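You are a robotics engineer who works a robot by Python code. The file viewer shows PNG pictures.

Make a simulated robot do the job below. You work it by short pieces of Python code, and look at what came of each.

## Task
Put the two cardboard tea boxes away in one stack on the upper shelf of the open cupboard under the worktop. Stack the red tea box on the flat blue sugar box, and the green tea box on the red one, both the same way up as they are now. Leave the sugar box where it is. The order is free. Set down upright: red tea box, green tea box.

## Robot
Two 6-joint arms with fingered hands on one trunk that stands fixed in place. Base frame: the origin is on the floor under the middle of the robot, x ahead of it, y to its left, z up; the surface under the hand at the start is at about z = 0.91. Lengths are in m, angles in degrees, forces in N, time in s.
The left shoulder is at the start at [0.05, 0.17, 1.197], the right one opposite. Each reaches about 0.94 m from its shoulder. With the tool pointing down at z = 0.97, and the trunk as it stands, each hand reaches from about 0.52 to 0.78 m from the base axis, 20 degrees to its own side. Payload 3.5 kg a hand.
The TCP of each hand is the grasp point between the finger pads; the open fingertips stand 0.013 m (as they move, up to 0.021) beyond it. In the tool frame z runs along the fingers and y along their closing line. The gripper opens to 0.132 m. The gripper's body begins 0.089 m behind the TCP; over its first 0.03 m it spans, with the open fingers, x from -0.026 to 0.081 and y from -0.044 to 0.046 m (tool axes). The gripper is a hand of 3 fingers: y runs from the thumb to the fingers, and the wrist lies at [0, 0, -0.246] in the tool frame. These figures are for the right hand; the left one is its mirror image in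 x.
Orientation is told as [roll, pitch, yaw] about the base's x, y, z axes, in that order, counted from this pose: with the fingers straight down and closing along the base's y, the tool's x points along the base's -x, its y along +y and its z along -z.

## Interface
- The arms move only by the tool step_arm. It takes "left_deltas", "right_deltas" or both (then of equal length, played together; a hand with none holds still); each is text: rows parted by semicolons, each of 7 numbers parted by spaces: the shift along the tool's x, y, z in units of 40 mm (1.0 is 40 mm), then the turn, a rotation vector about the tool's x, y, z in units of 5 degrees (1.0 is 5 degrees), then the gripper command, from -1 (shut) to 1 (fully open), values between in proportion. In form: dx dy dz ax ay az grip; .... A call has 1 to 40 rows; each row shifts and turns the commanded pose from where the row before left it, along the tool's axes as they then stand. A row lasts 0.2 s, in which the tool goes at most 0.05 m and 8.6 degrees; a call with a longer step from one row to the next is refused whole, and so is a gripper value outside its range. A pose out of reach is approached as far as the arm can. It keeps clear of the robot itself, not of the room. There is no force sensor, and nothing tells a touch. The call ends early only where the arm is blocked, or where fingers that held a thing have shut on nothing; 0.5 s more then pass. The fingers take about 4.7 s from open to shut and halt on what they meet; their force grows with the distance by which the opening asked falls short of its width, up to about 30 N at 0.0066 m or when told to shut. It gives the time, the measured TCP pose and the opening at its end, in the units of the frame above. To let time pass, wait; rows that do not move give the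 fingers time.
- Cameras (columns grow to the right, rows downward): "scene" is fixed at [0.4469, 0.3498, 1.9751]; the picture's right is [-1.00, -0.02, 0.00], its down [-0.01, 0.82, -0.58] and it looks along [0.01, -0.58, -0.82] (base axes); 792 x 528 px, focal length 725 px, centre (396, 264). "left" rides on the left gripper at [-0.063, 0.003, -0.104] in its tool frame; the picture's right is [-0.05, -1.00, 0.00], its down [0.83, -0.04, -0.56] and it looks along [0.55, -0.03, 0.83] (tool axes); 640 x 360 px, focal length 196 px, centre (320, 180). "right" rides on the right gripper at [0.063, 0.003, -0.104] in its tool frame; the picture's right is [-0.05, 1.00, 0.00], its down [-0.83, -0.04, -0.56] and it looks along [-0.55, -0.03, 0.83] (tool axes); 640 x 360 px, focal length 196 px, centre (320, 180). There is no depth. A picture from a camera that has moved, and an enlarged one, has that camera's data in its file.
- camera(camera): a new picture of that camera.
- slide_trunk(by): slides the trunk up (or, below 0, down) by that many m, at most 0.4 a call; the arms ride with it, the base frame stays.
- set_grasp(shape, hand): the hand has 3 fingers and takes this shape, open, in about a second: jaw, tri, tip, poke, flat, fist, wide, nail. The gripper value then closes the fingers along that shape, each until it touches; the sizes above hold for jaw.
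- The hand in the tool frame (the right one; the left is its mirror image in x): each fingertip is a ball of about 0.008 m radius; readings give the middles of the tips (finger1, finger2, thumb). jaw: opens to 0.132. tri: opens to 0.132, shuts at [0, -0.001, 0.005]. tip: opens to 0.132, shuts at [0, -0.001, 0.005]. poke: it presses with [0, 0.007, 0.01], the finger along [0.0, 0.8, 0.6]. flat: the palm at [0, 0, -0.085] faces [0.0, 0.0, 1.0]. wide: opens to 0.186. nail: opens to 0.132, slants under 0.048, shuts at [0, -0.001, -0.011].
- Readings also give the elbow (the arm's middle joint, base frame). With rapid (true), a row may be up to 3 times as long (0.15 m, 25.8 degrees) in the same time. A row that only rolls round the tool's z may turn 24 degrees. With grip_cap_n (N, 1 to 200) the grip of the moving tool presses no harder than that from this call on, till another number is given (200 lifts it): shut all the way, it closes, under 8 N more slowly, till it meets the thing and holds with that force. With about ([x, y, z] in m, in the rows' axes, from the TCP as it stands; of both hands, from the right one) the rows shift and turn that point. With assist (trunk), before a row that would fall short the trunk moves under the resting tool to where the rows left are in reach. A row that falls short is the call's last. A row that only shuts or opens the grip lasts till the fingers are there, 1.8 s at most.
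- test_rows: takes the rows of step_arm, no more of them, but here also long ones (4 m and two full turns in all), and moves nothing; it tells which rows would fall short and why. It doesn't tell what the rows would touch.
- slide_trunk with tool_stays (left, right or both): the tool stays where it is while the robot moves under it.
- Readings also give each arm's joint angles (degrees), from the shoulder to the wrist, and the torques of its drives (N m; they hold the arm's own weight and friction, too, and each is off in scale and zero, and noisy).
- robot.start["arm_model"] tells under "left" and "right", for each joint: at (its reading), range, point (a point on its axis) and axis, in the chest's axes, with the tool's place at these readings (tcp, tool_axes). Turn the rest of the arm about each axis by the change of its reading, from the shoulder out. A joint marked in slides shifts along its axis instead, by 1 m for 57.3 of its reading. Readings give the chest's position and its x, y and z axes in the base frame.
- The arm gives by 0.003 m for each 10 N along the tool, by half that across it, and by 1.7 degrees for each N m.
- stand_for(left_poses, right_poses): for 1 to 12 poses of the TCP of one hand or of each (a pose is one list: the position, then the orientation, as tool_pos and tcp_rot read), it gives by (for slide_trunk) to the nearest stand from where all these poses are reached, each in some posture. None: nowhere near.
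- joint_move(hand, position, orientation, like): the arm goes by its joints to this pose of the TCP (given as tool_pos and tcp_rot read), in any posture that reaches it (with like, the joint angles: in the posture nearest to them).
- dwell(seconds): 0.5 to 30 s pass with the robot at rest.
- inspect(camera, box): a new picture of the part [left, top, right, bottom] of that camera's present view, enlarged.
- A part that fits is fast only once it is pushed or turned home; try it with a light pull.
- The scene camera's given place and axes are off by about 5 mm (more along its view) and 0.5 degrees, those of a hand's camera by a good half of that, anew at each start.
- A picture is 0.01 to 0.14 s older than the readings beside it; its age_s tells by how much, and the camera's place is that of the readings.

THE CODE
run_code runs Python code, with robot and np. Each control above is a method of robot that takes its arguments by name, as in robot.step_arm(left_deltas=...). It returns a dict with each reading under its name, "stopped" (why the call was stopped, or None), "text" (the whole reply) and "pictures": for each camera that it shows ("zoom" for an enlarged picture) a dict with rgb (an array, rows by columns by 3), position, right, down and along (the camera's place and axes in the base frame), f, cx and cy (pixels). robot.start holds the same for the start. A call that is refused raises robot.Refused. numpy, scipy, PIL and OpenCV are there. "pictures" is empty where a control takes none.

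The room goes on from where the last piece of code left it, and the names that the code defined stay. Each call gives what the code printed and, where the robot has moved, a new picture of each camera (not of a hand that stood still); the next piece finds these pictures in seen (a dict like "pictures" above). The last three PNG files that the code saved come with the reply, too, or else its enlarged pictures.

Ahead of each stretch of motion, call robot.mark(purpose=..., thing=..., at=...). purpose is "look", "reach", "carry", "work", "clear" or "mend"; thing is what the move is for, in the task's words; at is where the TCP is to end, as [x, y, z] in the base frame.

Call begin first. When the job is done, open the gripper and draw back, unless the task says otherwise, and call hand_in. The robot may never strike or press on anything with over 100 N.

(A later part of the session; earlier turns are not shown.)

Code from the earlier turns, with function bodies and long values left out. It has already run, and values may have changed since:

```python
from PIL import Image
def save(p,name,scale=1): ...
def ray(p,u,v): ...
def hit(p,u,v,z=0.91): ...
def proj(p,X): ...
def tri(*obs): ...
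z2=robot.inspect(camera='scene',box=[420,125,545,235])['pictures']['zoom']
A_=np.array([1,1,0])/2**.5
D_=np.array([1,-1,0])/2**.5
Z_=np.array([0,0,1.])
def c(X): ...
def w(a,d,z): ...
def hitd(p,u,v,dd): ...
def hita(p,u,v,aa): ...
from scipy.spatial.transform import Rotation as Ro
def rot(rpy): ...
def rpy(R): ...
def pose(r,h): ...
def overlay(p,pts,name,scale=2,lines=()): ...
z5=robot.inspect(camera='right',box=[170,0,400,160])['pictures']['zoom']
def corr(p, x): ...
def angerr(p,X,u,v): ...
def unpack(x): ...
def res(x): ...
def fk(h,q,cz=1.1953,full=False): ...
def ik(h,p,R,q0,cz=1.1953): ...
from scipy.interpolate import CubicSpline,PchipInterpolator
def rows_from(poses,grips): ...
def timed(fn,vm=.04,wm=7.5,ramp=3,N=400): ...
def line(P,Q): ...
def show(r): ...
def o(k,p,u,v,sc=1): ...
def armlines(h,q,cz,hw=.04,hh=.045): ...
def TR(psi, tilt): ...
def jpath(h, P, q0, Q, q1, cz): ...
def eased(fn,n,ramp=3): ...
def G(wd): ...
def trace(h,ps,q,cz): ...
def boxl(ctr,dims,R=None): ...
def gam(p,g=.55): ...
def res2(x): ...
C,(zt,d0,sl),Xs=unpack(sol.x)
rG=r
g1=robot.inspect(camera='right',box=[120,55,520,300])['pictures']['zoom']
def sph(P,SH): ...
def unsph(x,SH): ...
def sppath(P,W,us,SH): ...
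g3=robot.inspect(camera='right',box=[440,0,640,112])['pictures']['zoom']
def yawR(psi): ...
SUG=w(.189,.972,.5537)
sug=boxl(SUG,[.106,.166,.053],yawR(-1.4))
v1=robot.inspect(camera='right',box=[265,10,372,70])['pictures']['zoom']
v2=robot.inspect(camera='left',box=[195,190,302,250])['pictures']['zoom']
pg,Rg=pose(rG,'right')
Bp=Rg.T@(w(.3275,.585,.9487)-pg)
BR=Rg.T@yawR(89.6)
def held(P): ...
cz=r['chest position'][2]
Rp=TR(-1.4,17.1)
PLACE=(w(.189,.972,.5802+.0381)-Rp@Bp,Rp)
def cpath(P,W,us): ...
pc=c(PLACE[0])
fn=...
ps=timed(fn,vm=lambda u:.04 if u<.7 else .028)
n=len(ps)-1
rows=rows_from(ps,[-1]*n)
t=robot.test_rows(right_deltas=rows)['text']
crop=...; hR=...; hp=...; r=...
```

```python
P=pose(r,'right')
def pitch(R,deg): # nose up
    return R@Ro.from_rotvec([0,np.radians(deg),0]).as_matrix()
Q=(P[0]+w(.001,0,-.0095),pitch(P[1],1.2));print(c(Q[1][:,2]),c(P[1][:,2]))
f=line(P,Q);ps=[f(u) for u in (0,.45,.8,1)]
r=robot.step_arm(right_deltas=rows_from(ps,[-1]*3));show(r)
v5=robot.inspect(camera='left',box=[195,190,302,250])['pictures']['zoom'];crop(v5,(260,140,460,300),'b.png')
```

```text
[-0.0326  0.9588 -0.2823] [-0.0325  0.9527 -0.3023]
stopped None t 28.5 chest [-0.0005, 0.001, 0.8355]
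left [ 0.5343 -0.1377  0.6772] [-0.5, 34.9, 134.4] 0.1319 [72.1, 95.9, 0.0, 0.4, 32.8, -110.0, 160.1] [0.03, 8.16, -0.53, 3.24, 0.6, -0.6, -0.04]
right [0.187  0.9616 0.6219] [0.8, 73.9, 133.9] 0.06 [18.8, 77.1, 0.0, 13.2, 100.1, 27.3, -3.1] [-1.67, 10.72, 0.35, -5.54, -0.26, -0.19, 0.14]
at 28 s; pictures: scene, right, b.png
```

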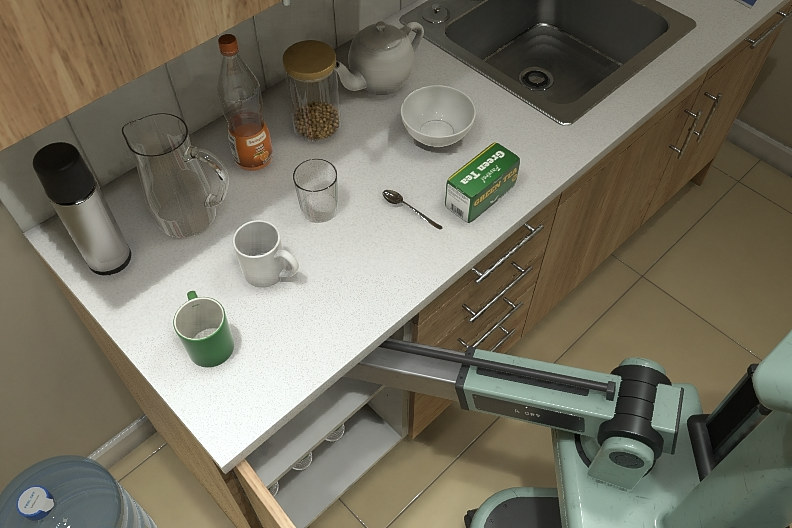

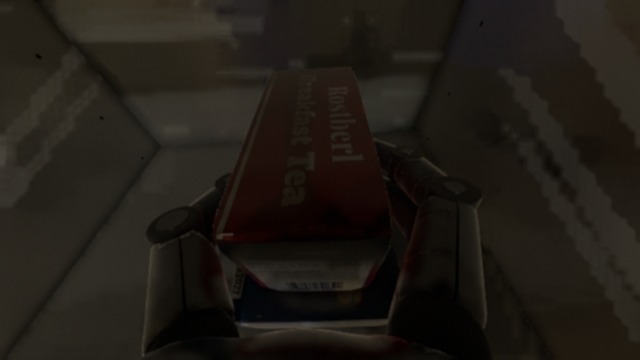

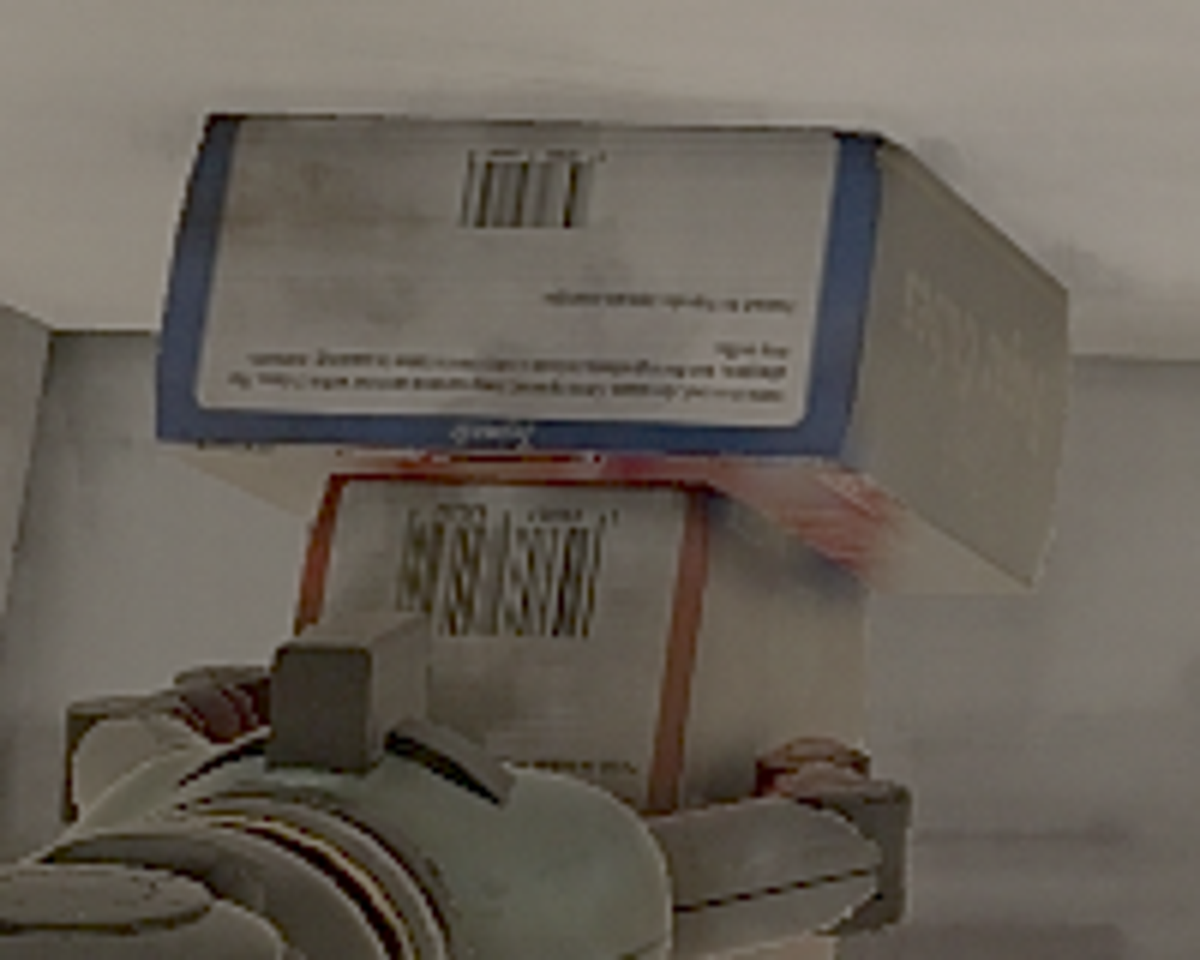

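```python
v6=robot.inspect(camera='left',box=[170,215,320,300])['pictures']['zoom']
cz=r['chest position'][2]
def armlines2(q,cz):
    p,R,pts=fk('right',q,cz,True);sh,wr=pts[1],pts[5];u=(wr-sh)/np.linalg.norm(wr-sh)
    l=np.cross(Z_,u);l/=np.linalg.norm(l);up=np.cross(u,l);e=wr-u*.10;Ls=[]
    cs=[l*.033+up*.036,l*.033-up*.036,-l*.033-up*.036,-l*.033+up*.036]
    for i,k in enumerate(cs): Ls+=[(sh+u*.3+k,e+k),(e+k,e+cs[(i+1)%4])]
    Ls.append((sh+u*.3+up*.06,e+up*.06));return Ls
overlay(gam(corr(v6,C['l'])),[],'a.png',2.5,armlines2(r['right_joint angles'],cz)+[(w(.03,.585,.863),w(.43,.585,.863)),(w(.03,.527,.882),w(.43,.527,.882))])
Z2=corr(z2,C['s']);G3=corr(g3,C['r']);Z5=corr(z5,C['r'])
for nme,obs in {'top front near':[(Z2,347,345),(G3,478,102),(Z5,380.5,90.5)],'top back near':[(Z2,229,262),(G3,353,69)],'bot front near':[(Z2,331,471),(G3,340,274)],'bot back near':[(Z2,218,392),(G3,246,230)],'top back far':[(Z2,460,82),(G3,585,36)]}.items():
    X,e=tri(*obs);print(nme,c(X),np.round(e,4))
print([c(hit(Z2,*q,z=.9866)) for q in [(229,262),(347,345),(576,160),(460,82)]])
```

```text
top front near [-0.1332  0.5869  0.989 ] [0.0008 0.0006 0.0007]
top back near [-0.1326  0.6459  0.989 ] [0.0002 0.0002]
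bot front near [-0.1358  0.5874  0.9129] [0.0004 0.0004]
bot back near [-0.1327  0.6454  0.9134] [0.0003 0.0003]
top back far [-0.2668  0.6475  0.9897] [0.0007 0.0007]
[array([-0.1342,  0.6475,  0.9866]), array([-0.1359,  0.5885,  0.9866]), array([-0.2698,  0.5908,  0.9866]), array([-0.2691,  0.65  ,  0.9866])]
at 28 s; pictures: a.png
```

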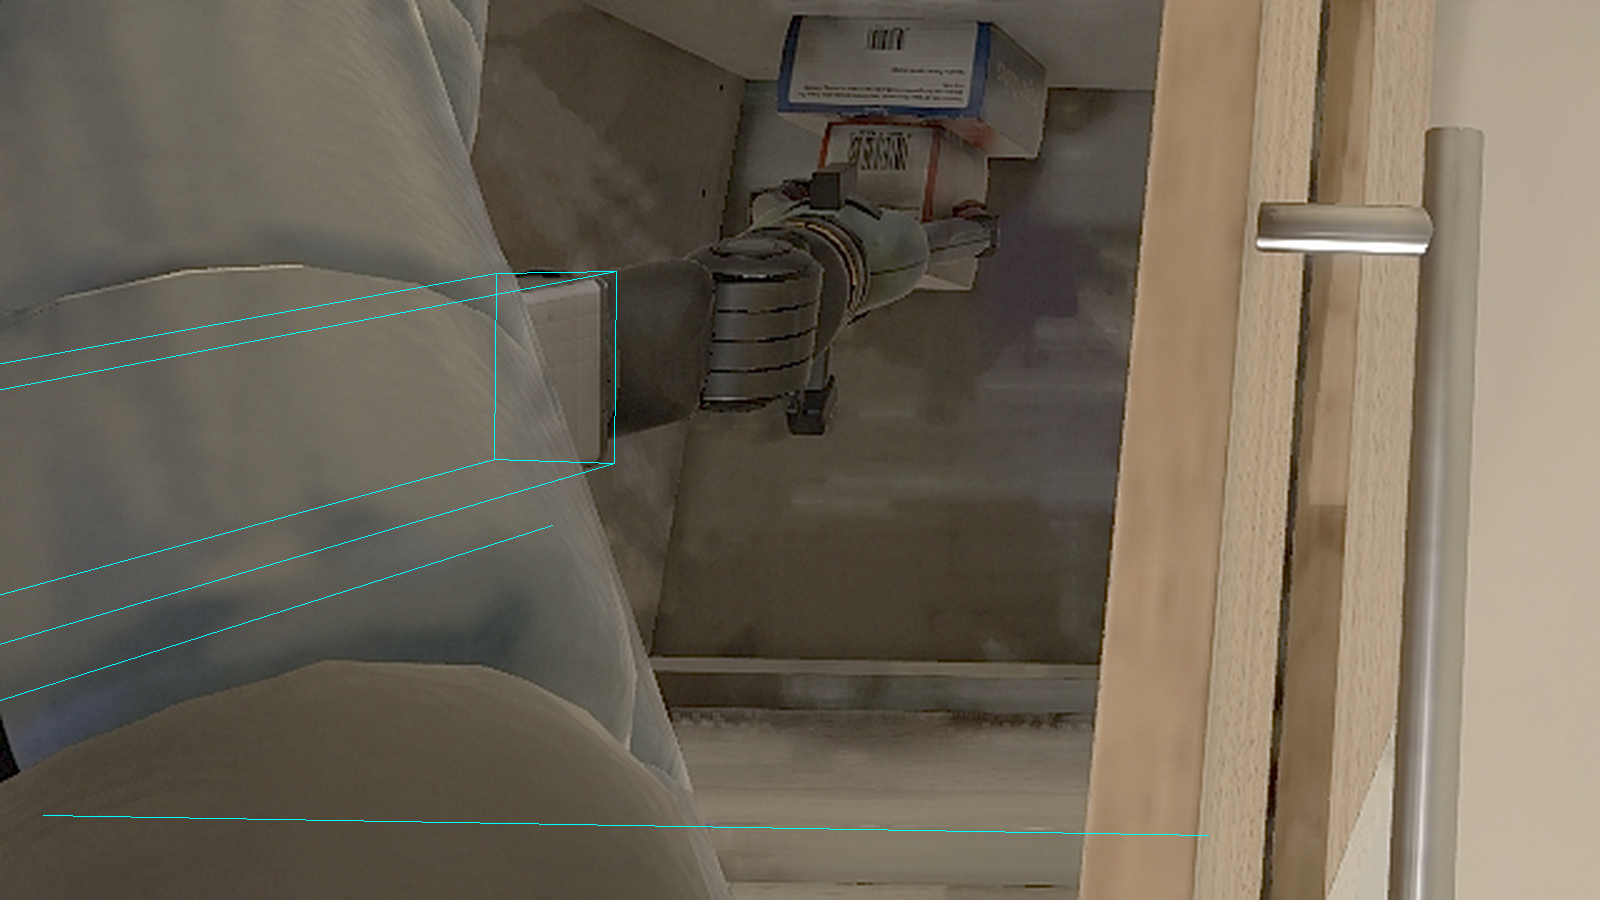

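```python
OBS={'worktop':([-1,.527,.882],[.475,1.15,.911]),'drawers':([-1,.566,.1],[.012,1.15,.882]),'wallR':([.012,.585,.1],[.034,1.15,.882]),
'handles':([-.3,.525,.3],[-.07,.566,.85]),'wallL':([.405,.585,.1],[.475,1.15,.882]),'door':([.435,.13,.1],[.48,.585,.88]),'rail':([.03,.585,.863],[.43,1.15,.882]),
'shelf':([.03,.598,.509],[.43,1.15,.527]),'back':([0,1.128,.1],[.47,1.15,.88]),'gmug':([.32,.667,.91],[.41,.76,1.0]),'wmug':([.16,.695,.91],[.25,.82,1.01]),'glass':([0,.77,.91],[.08,.85,1.02]),'bowl':([-.345,.71,.91],[-.18,.875,.975]),'spoon':([-.1,.61,.91],[-.055,.755,.925])}
def bodypts(P,SH,box=None):
    p,R=P;wr=p-.246*R[:,2];u=wr-SH;rho=np.linalg.norm(u);u/=rho;l=np.cross(Z_,u);l/=np.linalg.norm(l);up=np.cross(u,l)
    arm=[]
    for t in np.arange(.1,rho-.09,.01):
        hw,hh=(.042,.046) if t<.31 else (.034,.037)
        arm+=[SH+u*t+l*a*hw+up*b*hh for a in(-1,1) for b in(-1,0,1)]+[SH+u*t+up*.066]
    arm+=[wr+.04*np.array(v)/np.linalg.norm(v) for v in [(a,b,d) for a in(-1,0,1) for b in(-1,0,1) for d in(-1,0,1) if (a,b,d)!=(0,0,0)]]
    H=[(x,y*sy,z) for x in(-.026,.026) for sy in(-1,1) for y,z in[(.066,.013),(.088,-.04),(.046,-.1)]]+[(-.05,0,-.11),(-.05,0,-.135),(.085,0,-.095),(.085,0,-.125)]
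    out={'arm':np.array(arm),'hand':p+np.array(H)@R.T}
    if box is not None: out['box']=np.array([x for L_ in boxl(p+R@box[0],[.06,.135,.076],R@box[1]) for x in np.linspace(L_[0],L_[1],5)])
    return out
M_=np.array([A_,D_,Z_])
def clear(fn,SH,box=None,N=80):
    best={}
    for u in np.linspace(0,1,N):
        for part,X in bodypts(fn(u),SH,box).items():
            X=X@M_.T
            for k,(lo,hi) in OBS.items():
                dd=np.linalg.norm(np.maximum(0,np.maximum(np.array(lo)-X,X-np.array(hi))),axis=1).min()
                if dd<best.get((part,k),(9,))[0]: best[(part,k)]=(round(float(dd),3),round(float(u),2))
    print(sorted([(v,k) for k,v in best.items() if v[0]<.06]))
SH=fk('right',r['right_joint angles'],cz,True)[2][1]
P=pose(r,'right');pc0=c(P[0]);rRed=r
fo=cpath(P,[(pc0[0]+.003,.87,.626,-1.8,16.3),(.215,.73,.635,-4,16.6),(.268,.57,.65,-9,17)],[0,.24,.6,1])
pso=timed(fo,vm=lambda u:.03 if u<.25 else .042);clear(fo,SH)
PG=(w(-.105,.616,.975),TR(-80,17))
fr=sppath(pso[-1],[(79,.434,-4,-18,17),(79,.434,15,-24,17),(66,.437,31,-36,17),(43,.475,29.5,-61,17),sph(PG,SH)],[0,.18,.38,.6,.82,1],SH)
psr=timed(fr,vm=.042,wm=7);clear(fr,SH)
q=trace('right',pso[::2],r['right_joint angles'],cz);trace('right',psr,q,cz)
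rows_o='0 0 0 0 0 0 %.3f; '%G(.09)+rows_from(pso,[G(.10)]*(len(pso)-1));rows_r=rows_from(psr,[G(.10)]*(len(psr)-1))
print(len(pso),len(psr),robot.test_rows(right_deltas=rows_o+'; '+rows_r)['text'])
```

```text
[((0.048, 0.0), ('arm', 'wallR')), ((0.054, 0.96), ('hand', 'wallL'))]
[((0.021, 1.0), ('hand', 'spoon')), ((0.026, 0.49), ('hand', 'worktop')), ((0.054, 0.2), ('arm', 'door')), ((0.055, 0.0), ('hand', 'wallL')), ((0.056, 1.0), ('arm', 'worktop'))]
tcp [0.187 0.962 0.622] wr [0.195 0.725 0.69 ] z [-0.03  0.96 -0.28] y_z 0.00 [ 19.  77.   0.  13. 100.  27.  -3.]
tcp [0.187 0.939 0.623] wr [0.195 0.703 0.691] z [-0.03  0.96 -0.28] y_z 0.00 [ 18.  77.   0.  12. 100.  28.  -2.]
tcp [0.189 0.887 0.625] wr [0.197 0.651 0.694] z [-0.03  0.96 -0.28] y_z 0.00 [15. 76.  0. 10. 98. 30. -0.]
tcp [0.196 0.818 0.629] wr [0.205 0.582 0.698] z [-0.04  0.96 -0.28] y_z 0.00 [11. 75.  0.  6. 98. 35.  3.]
tcp [0.212 0.743 0.634] wr [0.227 0.507 0.704] z [-0.06  0.96 -0.29] y_z 0.00 [ 3. 74.  0.  4. 98. 44.  5.]
tcp [0.232 0.668 0.64 ] wr [0.255 0.433 0.711] z [-0.09  0.95 -0.29] y_z 0.00 [ -6.  74.   0.   2. 100.  54.   8.]
tcp [0.257 0.599 0.647] wr [0.289 0.366 0.719] z [-0.13  0.95 -0.29] y_z 0.00 [-16.  75.   0.   1. 102.  66.   9.]
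tcp [0.268 0.57  0.65 ] wr [0.305 0.338 0.722] z [-0.15  0.94 -0.29] y_z -0.00 [-20.  75.   0.   1. 103.  71.  10.]
tcp [0.268 0.57  0.65 ] wr [0.305 0.338 0.722] z [-0.15  0.94 -0.29] y_z -0.00 [-20.  75.   0.   1. 103.  71.  10.]
tcp [0.269 0.561 0.654] wr [0.309 0.329 0.726] z [-0.16  0.94 -0.29] y_z 0.00 [-21.  76.   0.   1. 104.  73.  10.]
tcp [0.272 0.54  0.664] wr [0.317 0.309 0.736] z [-0.18  0.94 -0.29] y_z 0.00 [-24.  77.   0.   1. 105.  77.  10.]
tcp [0.273 0.507 0.682] wr [0.328 0.278 0.754] z [-0.22  0.93 -0.29] y_z 0.00 [-29.  79.   0.   1. 106.  84.   9.]
tcp [0.271 0.474 0.708] wr [0.336 0.248 0.78 ] z [-0.26  0.92 -0.29] y_z 0.00 [-33.  83.   0.   1. 107.  91.   8.]
tcp [0.265 0.462 0.746] wr [0.341 0.239 0.818] z [-0.31  0.91 -0.29] y_z 0.00 [-34.  88.   0.   1. 107.  97.   4.]
tcp [0.258 0.459 0.788] wr [0.34  0.239 0.859] z [-0.33  0.9  -0.29] y_z 0.00 [-34.  93.   0.   1. 107. 100.  -0.]
tcp [0.249 0.457 0.828] wr [0.336 0.238 0.9  ] z [-0.36  0.89 -0.29] y_z 0.00 [-34.  99.   0.   1. 106. 103.  -5.]
tcp [0.235 0.452 0.867] wr [0.329 0.237 0.939] z [-0.38  0.88 -0.29] y_z 0.00 [-34. 104.   0.   1. 104. 106. -10.]
tcp [0.215 0.452 0.904] wr [0.317 0.24  0.976] z [-0.42  0.86 -0.29] y_z -0.00 [-33. 109.   0.   1. 102. 108. -15.]
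tcp [0.191 0.461 0.937] wr [0.301 0.254 1.009] z [-0.45  0.84 -0.29] y_z 0.00 [-31. 114.   0.   1. 101. 109. -20.]
tcp [0.163 0.475 0.965] wr [0.283 0.272 1.037] z [-0.49  0.82 -0.29] y_z 0.00 [-28. 118.   0.   1. 100. 109. -24.]
tcp [0.131 0.492 0.986] wr [0.263 0.297 1.058] z [-0.54  0.79 -0.29] y_z 0.00 [-23. 121.   0.   1.  99. 109. -27.]
tcp [0.096 0.514 0.99 ] wr [0.248 0.335 1.062] z [-0.62  0.73 -0.29] y_z 0.00 [-17. 121.   0.   1.  99. 109. -28.]
tcp [0.062 0.537 0.993] wr [0.234 0.377 1.065] z [-0.7   0.65 -0.29] y_z 0.00 [-10. 121.   0.   2.  99. 109. -27.]
tcp [0.027 0.556 0.996] wr [0.217 0.419 1.067] z [-0.78  0.56 -0.29] y_z 0.00 [ -4. 120.   0.   2.  99. 110. -27.]
tcp [-0.01   0.573  0.997] wr [0.196 0.46  1.069] z [-0.84  0.46 -0.29] y_z -0.00 [  2. 119.   0.   3.  99. 110. -26.]
tcp [-0.046  0.589  0.994] wr [0.173 0.501 1.066] z [-0.89  0.36 -0.29] y_z 0.00 [  8. 118.   0.   4.  99. 111. -24.]
tcp [-0.077  0.603  0.986] wr [0.15  0.54  1.058] z [-0.92  0.26 -0.29] y_z 0.00 [ 14. 116.   0.   5.  99. 111. -22.]
tcp [-0.097  0.612  0.978] wr [0.134 0.565 1.05 ] z [-0.94  0.19 -0.29] y_z 0.00 [ 17. 115.   0.   5.  99. 112. -21.]
tcp [-0.105  0.616  0.975] wr [0.127 0.575 1.047] z [-0.94  0.17 -0.29] y_z 0.00 [ 18. 114.   0.   5.  99. 112. -20.]
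15 21 every row is in reach
right fingertips at the last pose, as now bent (base frame): [[0.327, -0.497, 0.983], [0.331, -0.492, 0.96], [0.392, -0.538, 0.972]]
at 28 s; pictures: scene
```

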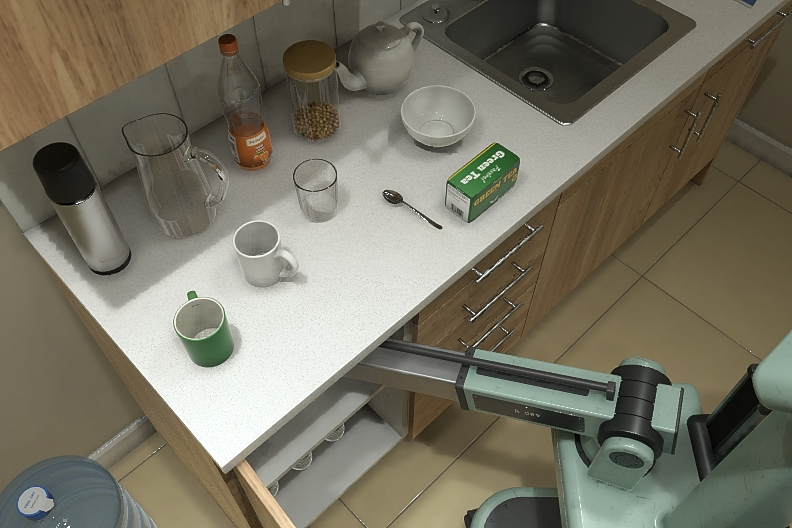

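```python
robot.mark(purpose='clear',thing='red tea box',at=pso[-1][0].round(3).tolist())
r=robot.step_arm(right_deltas=rows_o);show(r)
hp,hR=held(pose(rRed,'right'));print(c(hp))
REDc=hp.copy();REDc[2]=.5802+.038;red=boxl(REDc,[.06,.1345,.076],yawR(-1.9))
v7=robot.inspect(camera='right',box=[230,0,430,112])['pictures']['zoom']
overlay(gam(corr(v7,C['r'])),[],'a.png',2.5,sug+red);save(gam(v7),'b.png',2.5)
v8=robot.inspect(camera='left',box=[195,190,302,250])['pictures']['zoom'];crop(v8,(260,140,460,340),'c.png',5)
```

```text
stopped None t 33.0 chest [-0.0006, 0.0013, 0.8354]
left [ 0.5344 -0.138   0.677 ] [-0.5, 34.9, 134.5] 0.1319 [72.1, 96.0, 0.0, 0.4, 32.8, -110.0, 160.1] [0.09, 8.33, -0.56, 3.57, 0.63, -0.63, -0.03]
right [0.2667 0.5688 0.6473] [0.2, 73.1, 126.5] 0.0994 [-20.1, 74.9, 0.0, 1.3, 103.0, 70.7, 10.4] [-0.86, 9.19, 0.15, -6.35, -0.79, 0.31, 0.08]
[0.1889 0.9729 0.6167]
at 33 s; pictures: scene, right, a.png, b.png, c.png
```

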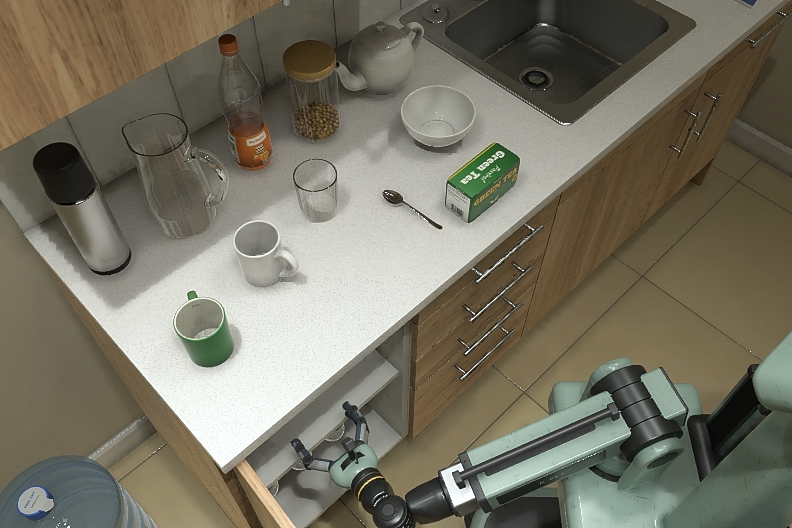

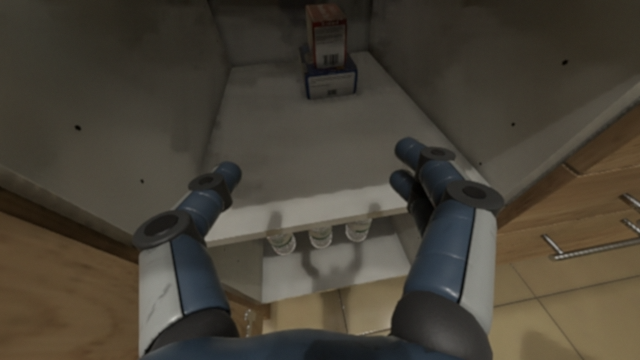

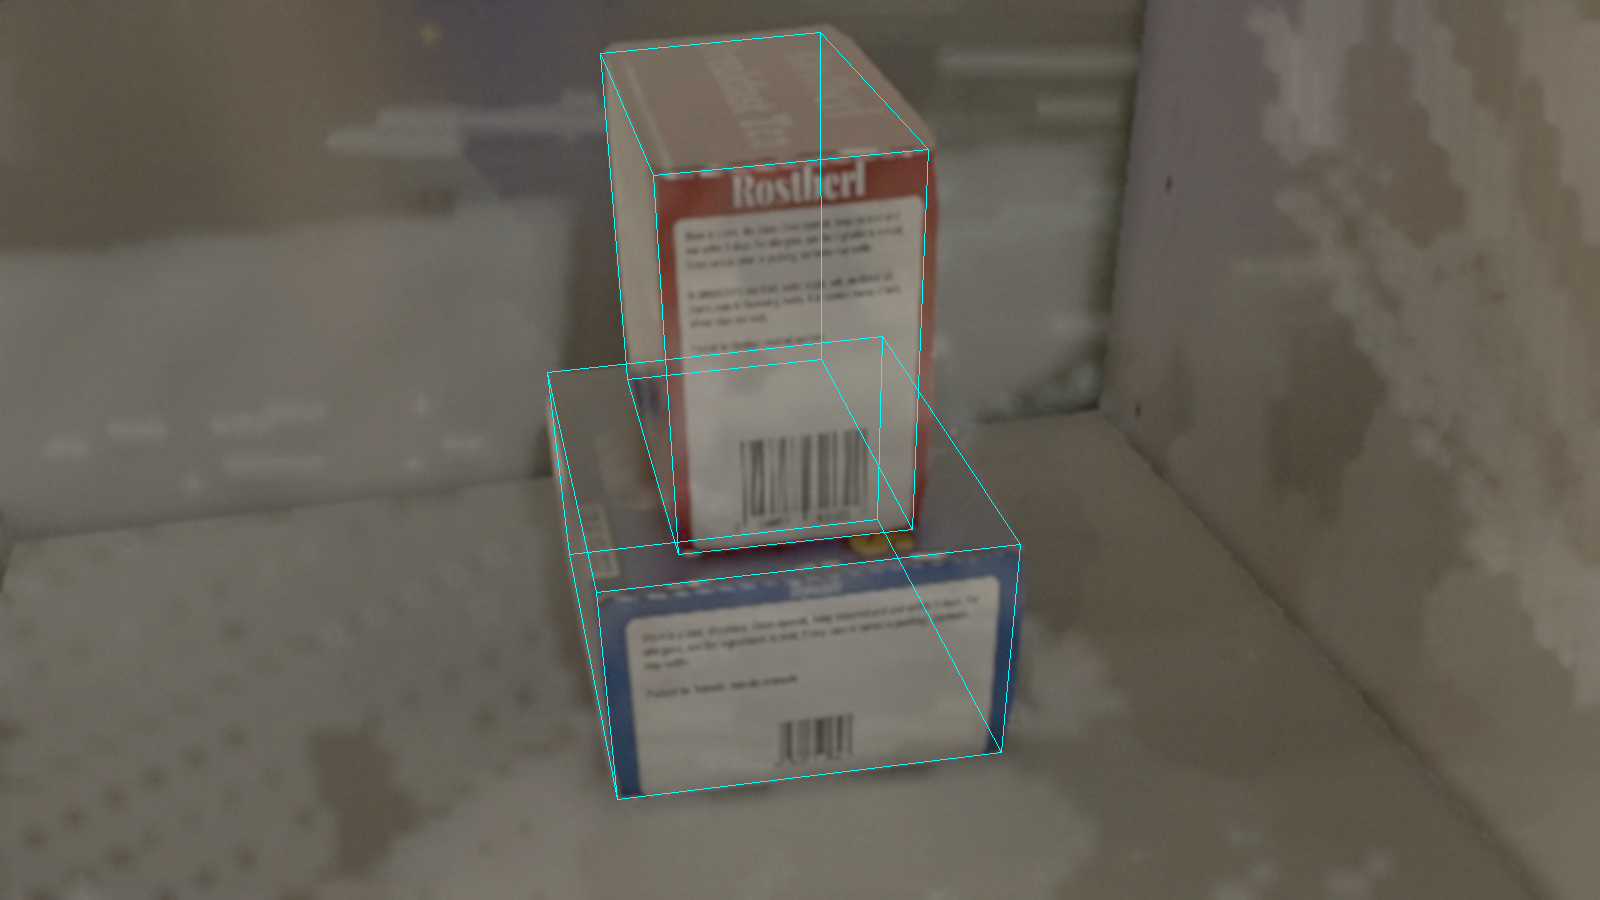

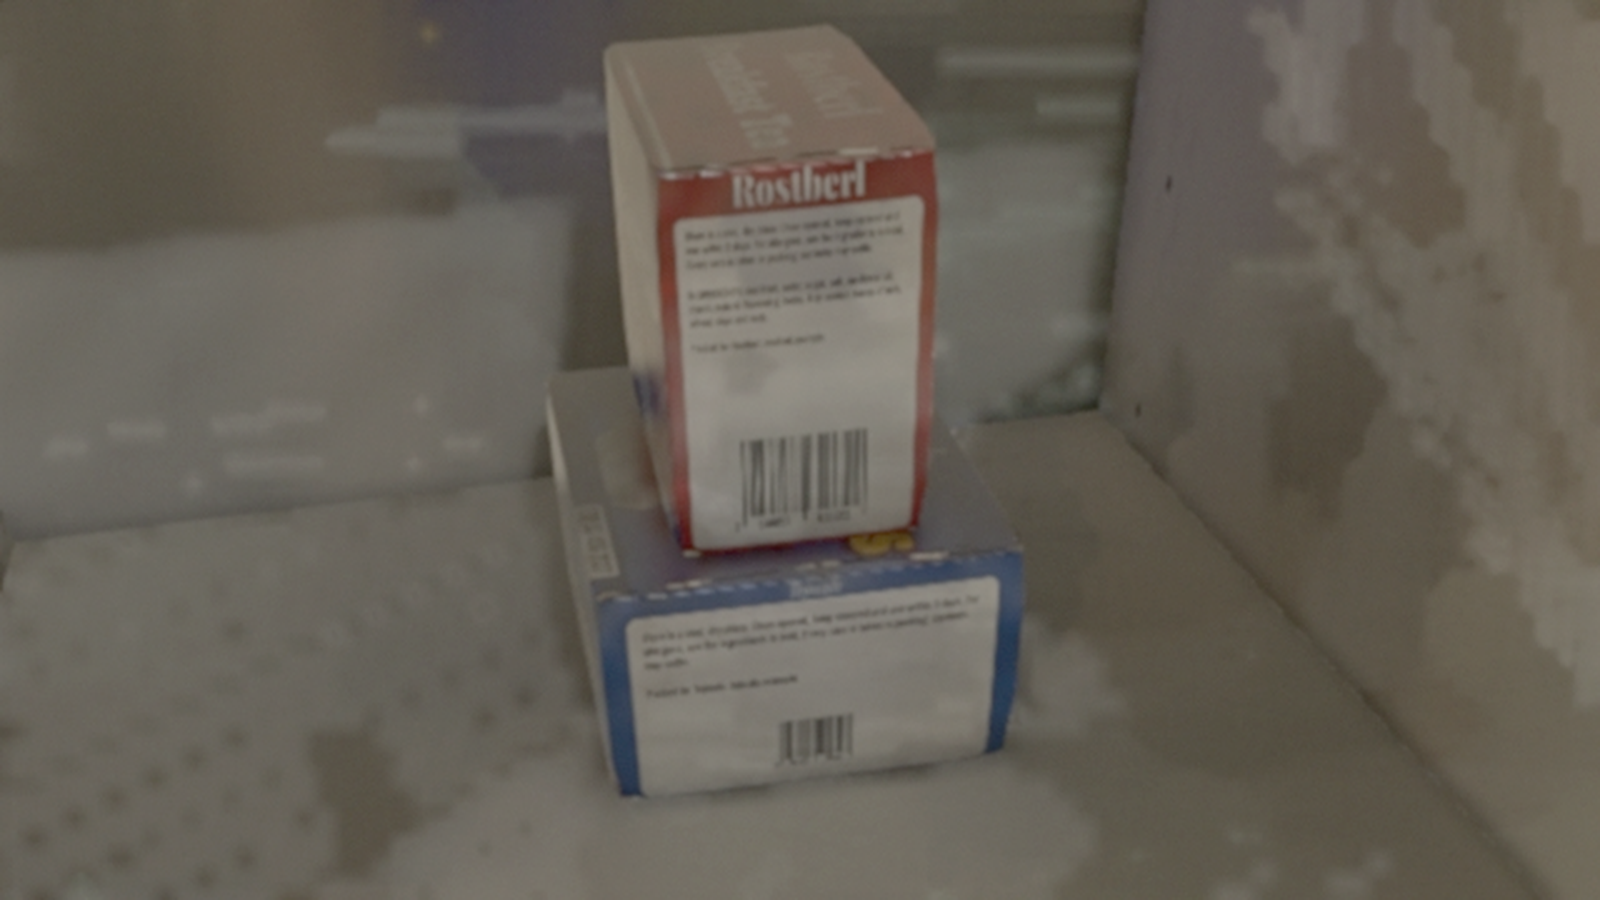

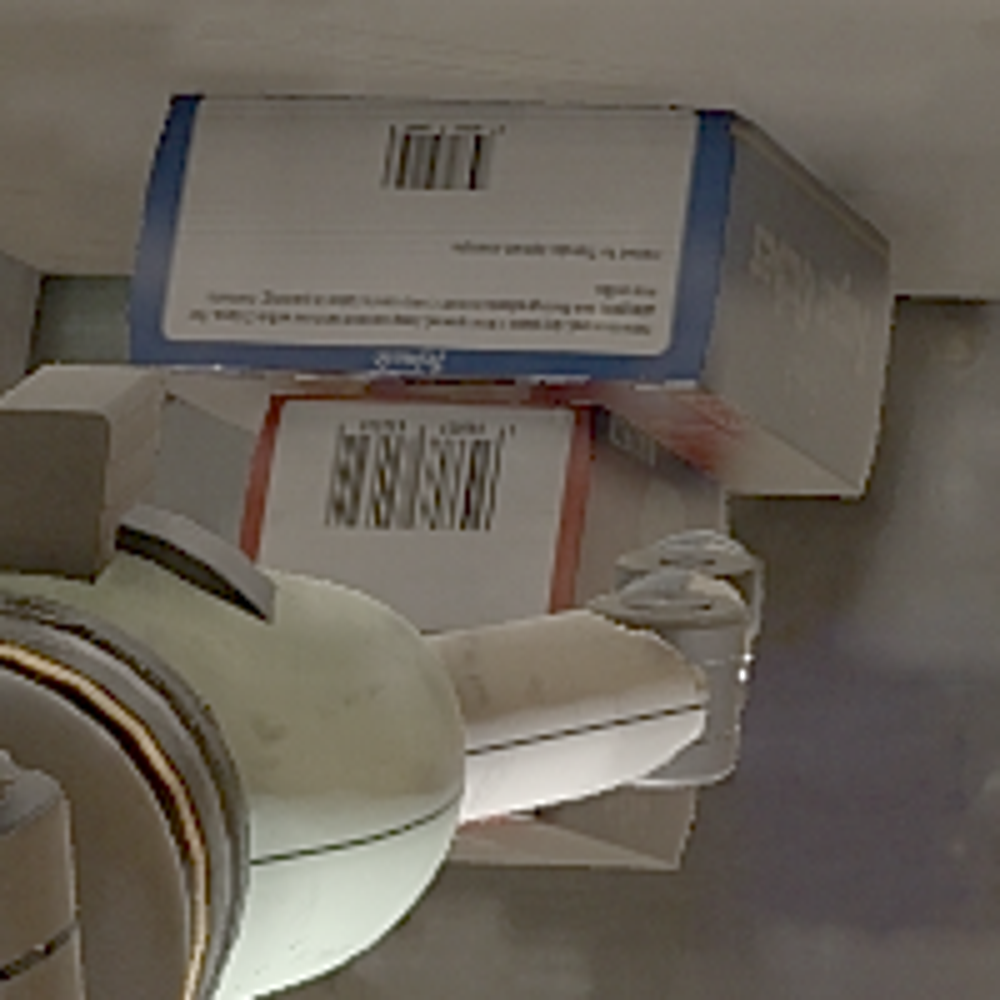

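```python
fr=sppath(pose(r,'right'),[(80,.434,-4,-18,17),(81,.434,15,-23,17),(69,.437,31.5,-34,17),(43,.475,29.5,-61,17),sph(PG,SH)],[0,.18,.38,.6,.82,1],SH)
psr=timed(fr,vm=.042,wm=7);clear(fr,SH);rows_r=rows_from(psr,[G(.10)]*(len(psr)-1))
t=robot.test_rows(right_deltas=rows_r)['text'];print(t)
if t.startswith('every row'):
    robot.mark(purpose='reach',thing='green tea box',at=PG[0].round(3).tolist())
    r=robot.step_arm(right_deltas=rows_r);show(r)
    GRc=w(-.2015,.618,.9492)
    k1=robot.inspect(camera='right',box=[180,45,460,205])['pictures']['zoom']
    overlay(corr(k1,C['r']),[],'a.png',2,boxl(GRc,[.06,.1345,.076],yawR(-89)))
```

```text
[((0.021, 1.0), ('hand', 'spoon')), ((0.035, 1.0), ('hand', 'worktop')), ((0.052, 0.22), ('arm', 'door')), ((0.056, 1.0), ('arm', 'worktop')), ((0.057, 0.0), ('hand', 'wallL'))]
every row is in reach
right fingertips at the last pose, as now bent (base frame): [[0.308, -0.485, 0.985], [0.312, -0.479, 0.962], [0.407, -0.548, 0.974]]
stopped None t 37.7 chest [-0.0006, 0.001, 0.8354]
left [ 0.5344 -0.1378  0.6772] [-0.5, 34.9, 134.4] 0.1319 [72.0, 95.9, 0.0, 0.4, 32.8, -110.0, 160.2] [-0.02, 8.35, -0.62, 3.22, 0.63, -0.6, -0.04]
right [-0.1062  0.6142  0.9765] [1.0, 72.8, 55.7] 0.0994 [18.3, 114.4, 0.0, 5.5, 99.6, 112.1, -20.2] [-0.45, 8.45, 0.24, 9.02, -0.75, -0.45, 0.15]
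at 38 s; pictures: scene, right, a.png
```

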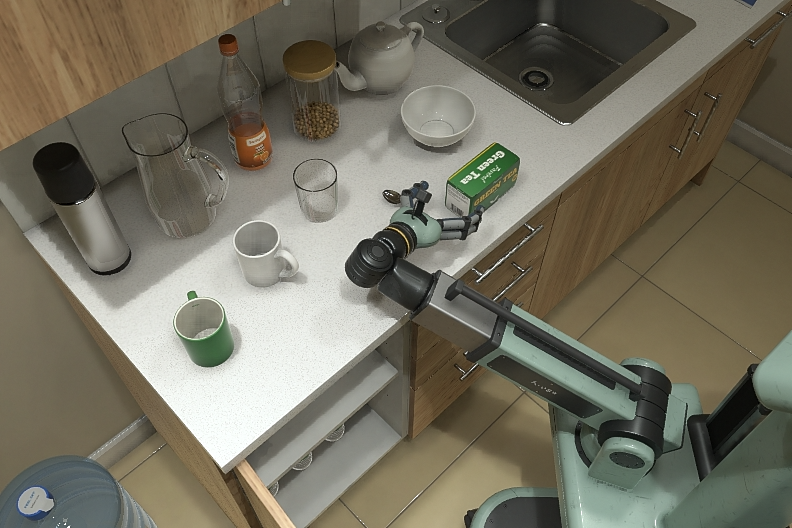

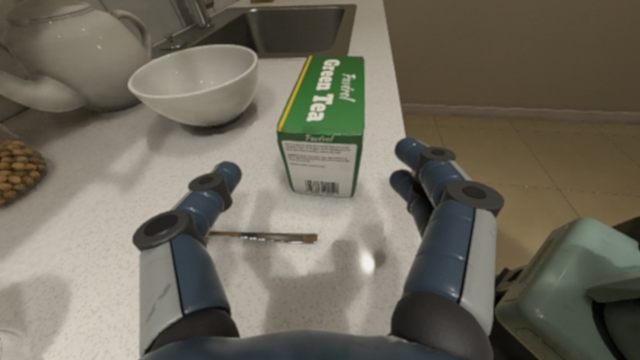

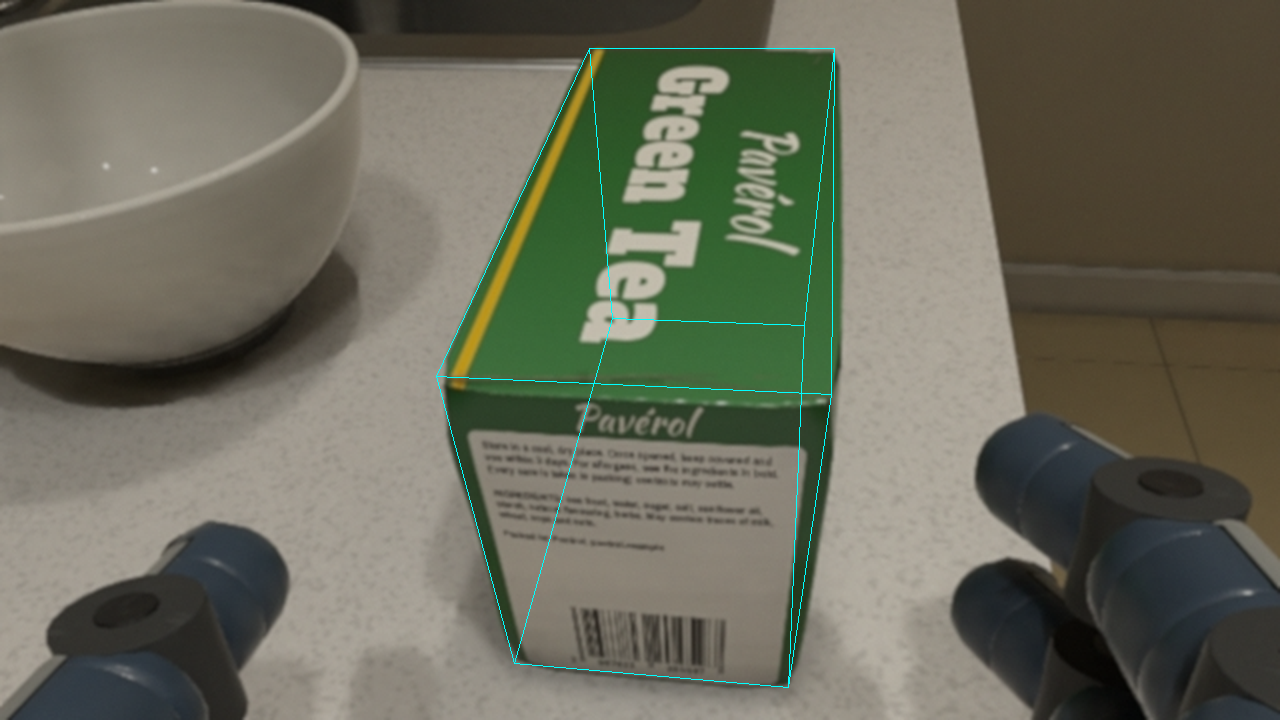

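```python
GG=(w(-.1915,.6162,.953),TR(-89,16))
f=line(pose(r,'right'),GG);clear(f,SH)
ps=timed(f,vm=.025,ramp=2);n=len(ps)-1
rows=rows_from(ps,list(np.linspace(G(.097),G(.085),n)))+'; 0 0 0 0 0 0 -1'
t=robot.test_rows(right_deltas=rows)['text'];print(t)
if t.startswith('every row'):
    robot.mark(purpose='reach',thing='green tea box',at=GG[0].round(3).tolist())
    r=robot.step_arm(right_deltas=rows,grip_cap_n=12);show(r);print(r['right_fingertips'])
    rG2=r
    k2=robot.inspect(camera='right',box=[120,55,520,300])['pictures']['zoom']
    overlay(corr(k2,C['r']),[],'a.png',2,boxl(GRc,[.06,.1345,.076],yawR(-89)))
    save({'rgb':(np.asarray(k2['rgb']).astype(float)+np.asarray(g1['rgb']))/2},'b.png',2)
```

```text
[((0.01, 1.0), ('hand', 'spoon')), ((0.013, 1.0), ('hand', 'worktop')), ((0.026, 1.0), ('hand', 'bowl')), ((0.029, 1.0), ('arm', 'worktop')), ((0.042, 1.0), ('hand', 'drawers'))]
every row is in reach
right fingertips at the last pose, as now bent (base frame): [[0.254, -0.539, 0.962], [0.259, -0.534, 0.939], [0.342, -0.616, 0.951]]
stopped None t 41.2 chest [-0.0006, 0.0009, 0.8354]
left [ 0.5342 -0.1378  0.6773] [-0.5, 34.9, 134.4] 0.1319 [72.0, 96.0, 0.0, 0.4, 32.8, -110.0, 160.2] [0.12, 8.41, -0.62, 3.75, 0.63, -0.61, -0.05]
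right [-0.1916  0.6182  0.9526] [-1.0, 74.0, 45.2] 0.0601 [29.1, 111.2, 0.0, 5.2, 100.3, 109.1, -17.1] [-0.79, 9.52, 0.17, 7.98, -0.88, -0.31, 0.1]
[[0.0114, 0.0362, 0.0054], [-0.0117, 0.0355, 0.0049], [-0.0003, -0.0415, 0.0041]]
at 41 s; pictures: scene, right, a.png, b.png
```

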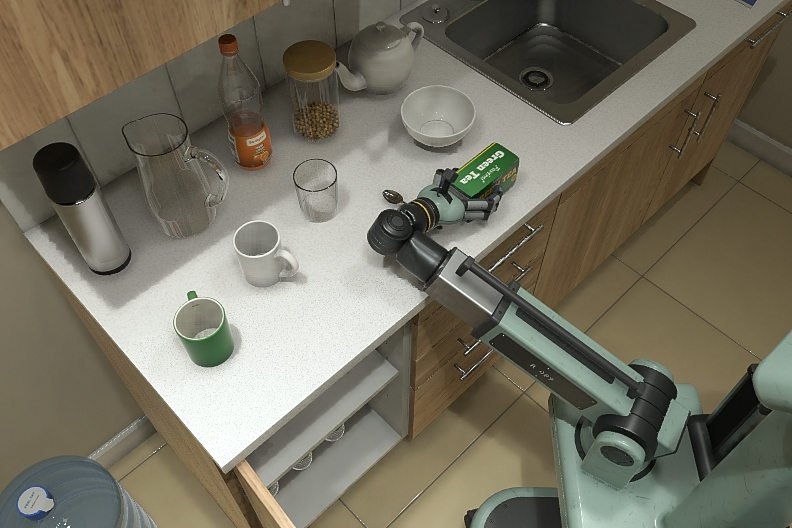

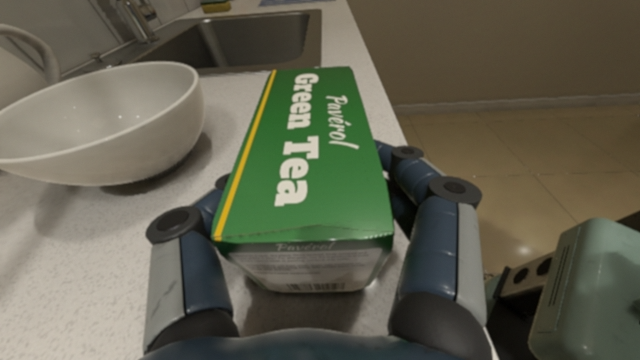

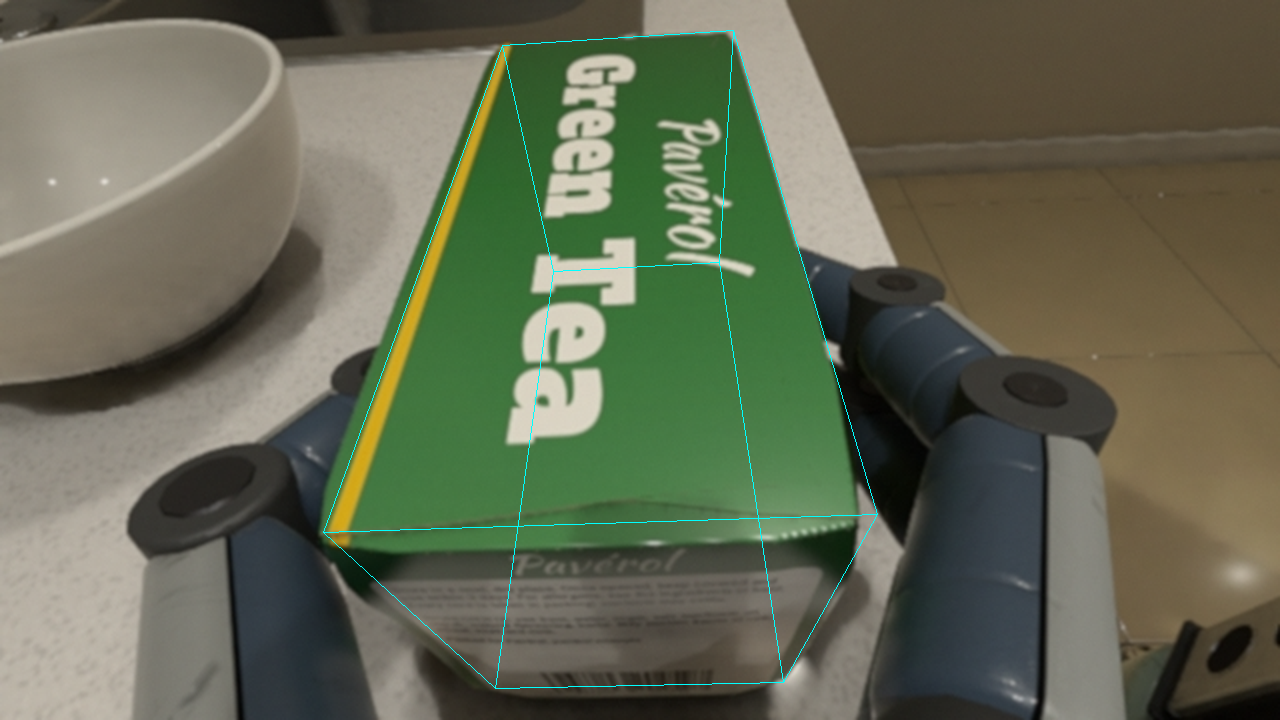

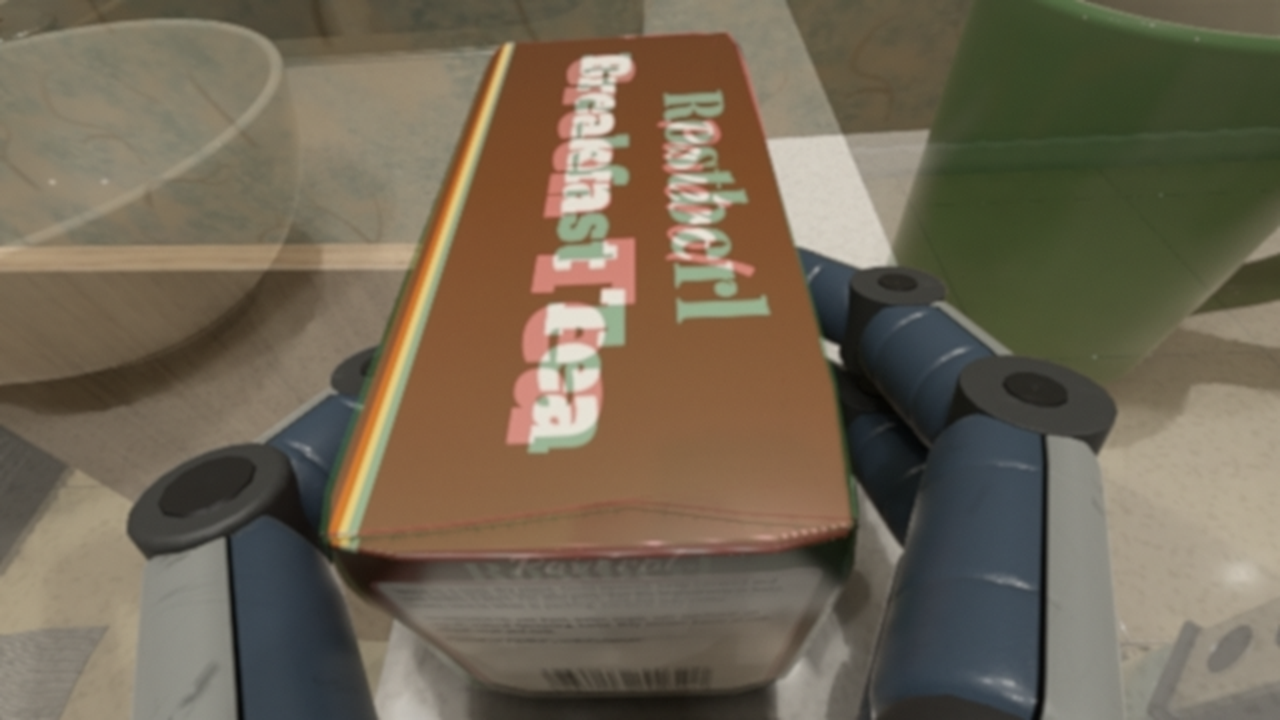

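```python
pg2,Rg2=pose(rG2,'right');Bp2=Rg2.T@(w(-.2015,.620,.9487)-pg2);BR2=Rg2.T@yawR(-89);print(Bp,Bp2)
P=pose(r,'right');print(sph(P,SH))
fc=sppath(P,[(17.5,.522,25.2,-87.5,16),(40,.478,28.8,-64,16),(70,.437,31.5,-33,16),(86,.434,22,-19,16),(87.5,.434,10,-14,16)],[0,.08,.3,.6,.82,1],SH)
ps=timed(fc,vm=lambda u:.016+.024*min(1,u*5),wm=6.5);clear(lambda u:fc(.08+.92*u),SH,(Bp2,BR2))
q=trace('right',ps,r['right_joint angles'],cz);rows=rows_from(ps,[-1]*(len(ps)-1))
print(len(ps),robot.test_rows(right_deltas=rows)['text'])
dz=ps[-1][0][2]-.715;print(dz)
P2=(ps[-1][0]-[0,0,dz],ps[-1][1])
fi=cpath(P2,[(.268,.62,.716,-8,15.5),(.203,.83,.716,-3,15.2),(.1865,.9616,.711,-1.9,15)],[0,.38,.76,1])
clear(fi,SH-[0,0,dz],(Bp2,BR2));print([round(sph(fi(u),SH-[0,0,dz])[1],3) for u in np.linspace(0,1,15)])
```

```text
[-0.0019 -0.0023  0.0122] [-0.001  -0.0016  0.0106]
[ 15.8729   0.5096  21.2976 -88.7597  15.9975]
[((0.018, 0.71), ('box', 'worktop')), ((0.027, 0.0), ('hand', 'bowl')), ((0.03, 0.04), ('box', 'spoon')), ((0.045, 0.16), ('hand', 'spoon')), ((0.05, 0.0), ('hand', 'worktop')), ((0.054, 1.0), ('hand', 'door')), ((0.055, 0.0), ('arm', 'worktop')), ((0.058, 0.11), ('box', 'bowl'))]
tcp [-0.192  0.618  0.953] wr [0.045 0.613 1.02 ] z [-0.96  0.02 -0.28] y_z -0.00 [ 29. 111.   0.   5. 100. 109. -17.]
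tcp [-0.191  0.618  0.956] wr [0.045 0.613 1.024] z [-0.96  0.02 -0.28] y_z -0.00 [ 29. 112.   0.   5. 100. 109. -18.]
tcp [-0.19   0.619  0.966] wr [0.047 0.613 1.034] z [-0.96  0.02 -0.28] y_z -0.00 [ 29. 113.   0.   5. 100. 109. -19.]
tcp [-0.184  0.618  0.984] wr [0.053 0.61  1.051] z [-0.96  0.03 -0.28] y_z -0.00 [ 28. 114.   0.   6.  99. 110. -21.]
tcp [-0.162  0.614  0.997] wr [0.074 0.594 1.065] z [-0.96  0.08 -0.28] y_z -0.00 [ 25. 116.   0.   6.  98. 110. -22.]
tcp [-0.129  0.608  1.   ] wr [0.104 0.568 1.067] z [-0.95  0.16 -0.28] y_z -0.00 [ 20. 117.   0.   5.  98. 110. -23.]
tcp [-0.091  0.6    0.999] wr [0.136 0.536 1.067] z [-0.93  0.26 -0.28] y_z -0.00 [ 15. 118.   0.   4.  98. 110. -24.]
tcp [-0.053  0.589  0.998] wr [0.166 0.501 1.066] z [-0.89  0.36 -0.28] y_z 0.00 [  9. 118.   0.   4.  98. 110. -25.]
tcp [-0.015  0.576  0.998] wr [0.193 0.464 1.066] z [-0.85  0.45 -0.28] y_z 0.00 [  3. 119.   0.   3.  98. 110. -26.]
tcp [0.021 0.559 0.998] wr [0.215 0.425 1.066] z [-0.79  0.55 -0.28] y_z -0.00 [ -3. 120.   0.   3.  98. 109. -27.]
tcp [0.055 0.54  0.998] wr [0.233 0.385 1.066] z [-0.72  0.63 -0.28] y_z 0.00 [ -9. 120.   0.   2.  98. 109. -27.]
tcp [0.088 0.519 0.997] wr [0.247 0.344 1.065] z [-0.65  0.71 -0.28] y_z 0.00 [-16. 121.   0.   1.  98. 109. -28.]
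tcp [0.12  0.495 0.996] wr [0.259 0.304 1.064] z [-0.57  0.78 -0.28] y_z 0.00 [-22. 121.   0.   1.  98. 109. -28.]
tcp [0.151 0.471 0.993] wr [0.271 0.267 1.061] z [-0.49  0.83 -0.28] y_z 0.00 [-28. 121.   0.   1.  97. 109. -28.]
tcp [0.181 0.448 0.981] wr [0.286 0.236 1.048] z [-0.43  0.86 -0.28] y_z 0.00 [-33. 119.   0.   1.  98. 110. -26.]
tcp [0.208 0.426 0.961] wr [0.3   0.208 1.029] z [-0.37  0.89 -0.28] y_z 0.00 [-37. 117.   0.   1.  98. 111. -23.]
tcp [0.234 0.409 0.936] wr [0.314 0.187 1.004] z [-0.32  0.91 -0.28] y_z 0.00 [-41. 113.   0.   1. 100. 110. -19.]
tcp [0.258 0.406 0.905] wr [0.326 0.179 0.972] z [-0.28  0.92 -0.28] y_z 0.00 [-42. 108.   0.   1. 102. 108. -15.]
tcp [0.274 0.404 0.873] wr [0.335 0.176 0.941] z [-0.25  0.93 -0.28] y_z 0.00 [-42. 104.   0.   1. 103. 105. -11.]
tcp [0.282 0.404 0.852] wr [0.34  0.175 0.92 ] z [-0.24  0.93 -0.28] y_z 0.00 [-43. 101.   0.   1. 104. 104.  -8.]
tcp [0.285 0.404 0.843] wr [0.342 0.175 0.911] z [-0.23  0.93 -0.28] y_z 0.00 [-43. 100.   0.   1. 104. 104.  -7.]
21 every row is in reach
right fingertips at the last pose, as now bent (base frame): [[0.462, -0.11, 0.852], [0.458, -0.104, 0.829], [0.525, -0.067, 0.841]]
0.12785651643742513
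[((0.03, 0.9), ('arm', 'rail')), ((0.032, 0.59), ('hand', 'rail')), ((0.043, 0.37), ('hand', 'wallL')), ((0.048, 1.0), ('arm', 'wallR')), ((0.049, 0.87), ('arm', 'worktop')), ((0.051, 0.59), ('hand', 'worktop')), ((0.053, 0.0), ('arm', 'door')), ((0.054, 0.01), ('hand', 'door'))]
[np.float64(0.434), np.float64(0.432), np.float64(0.432), np.float64(0.436), np.float64(0.442), np.float64(0.451), np.float64(0.462), np.float64(0.472), np.float64(0.484), np.float64(0.499), np.float64(0.519), np.float64(0.545), np.float64(0.573), np.float64(0.604), np.float64(0.636)]
at 41 s; pictures: scene
```

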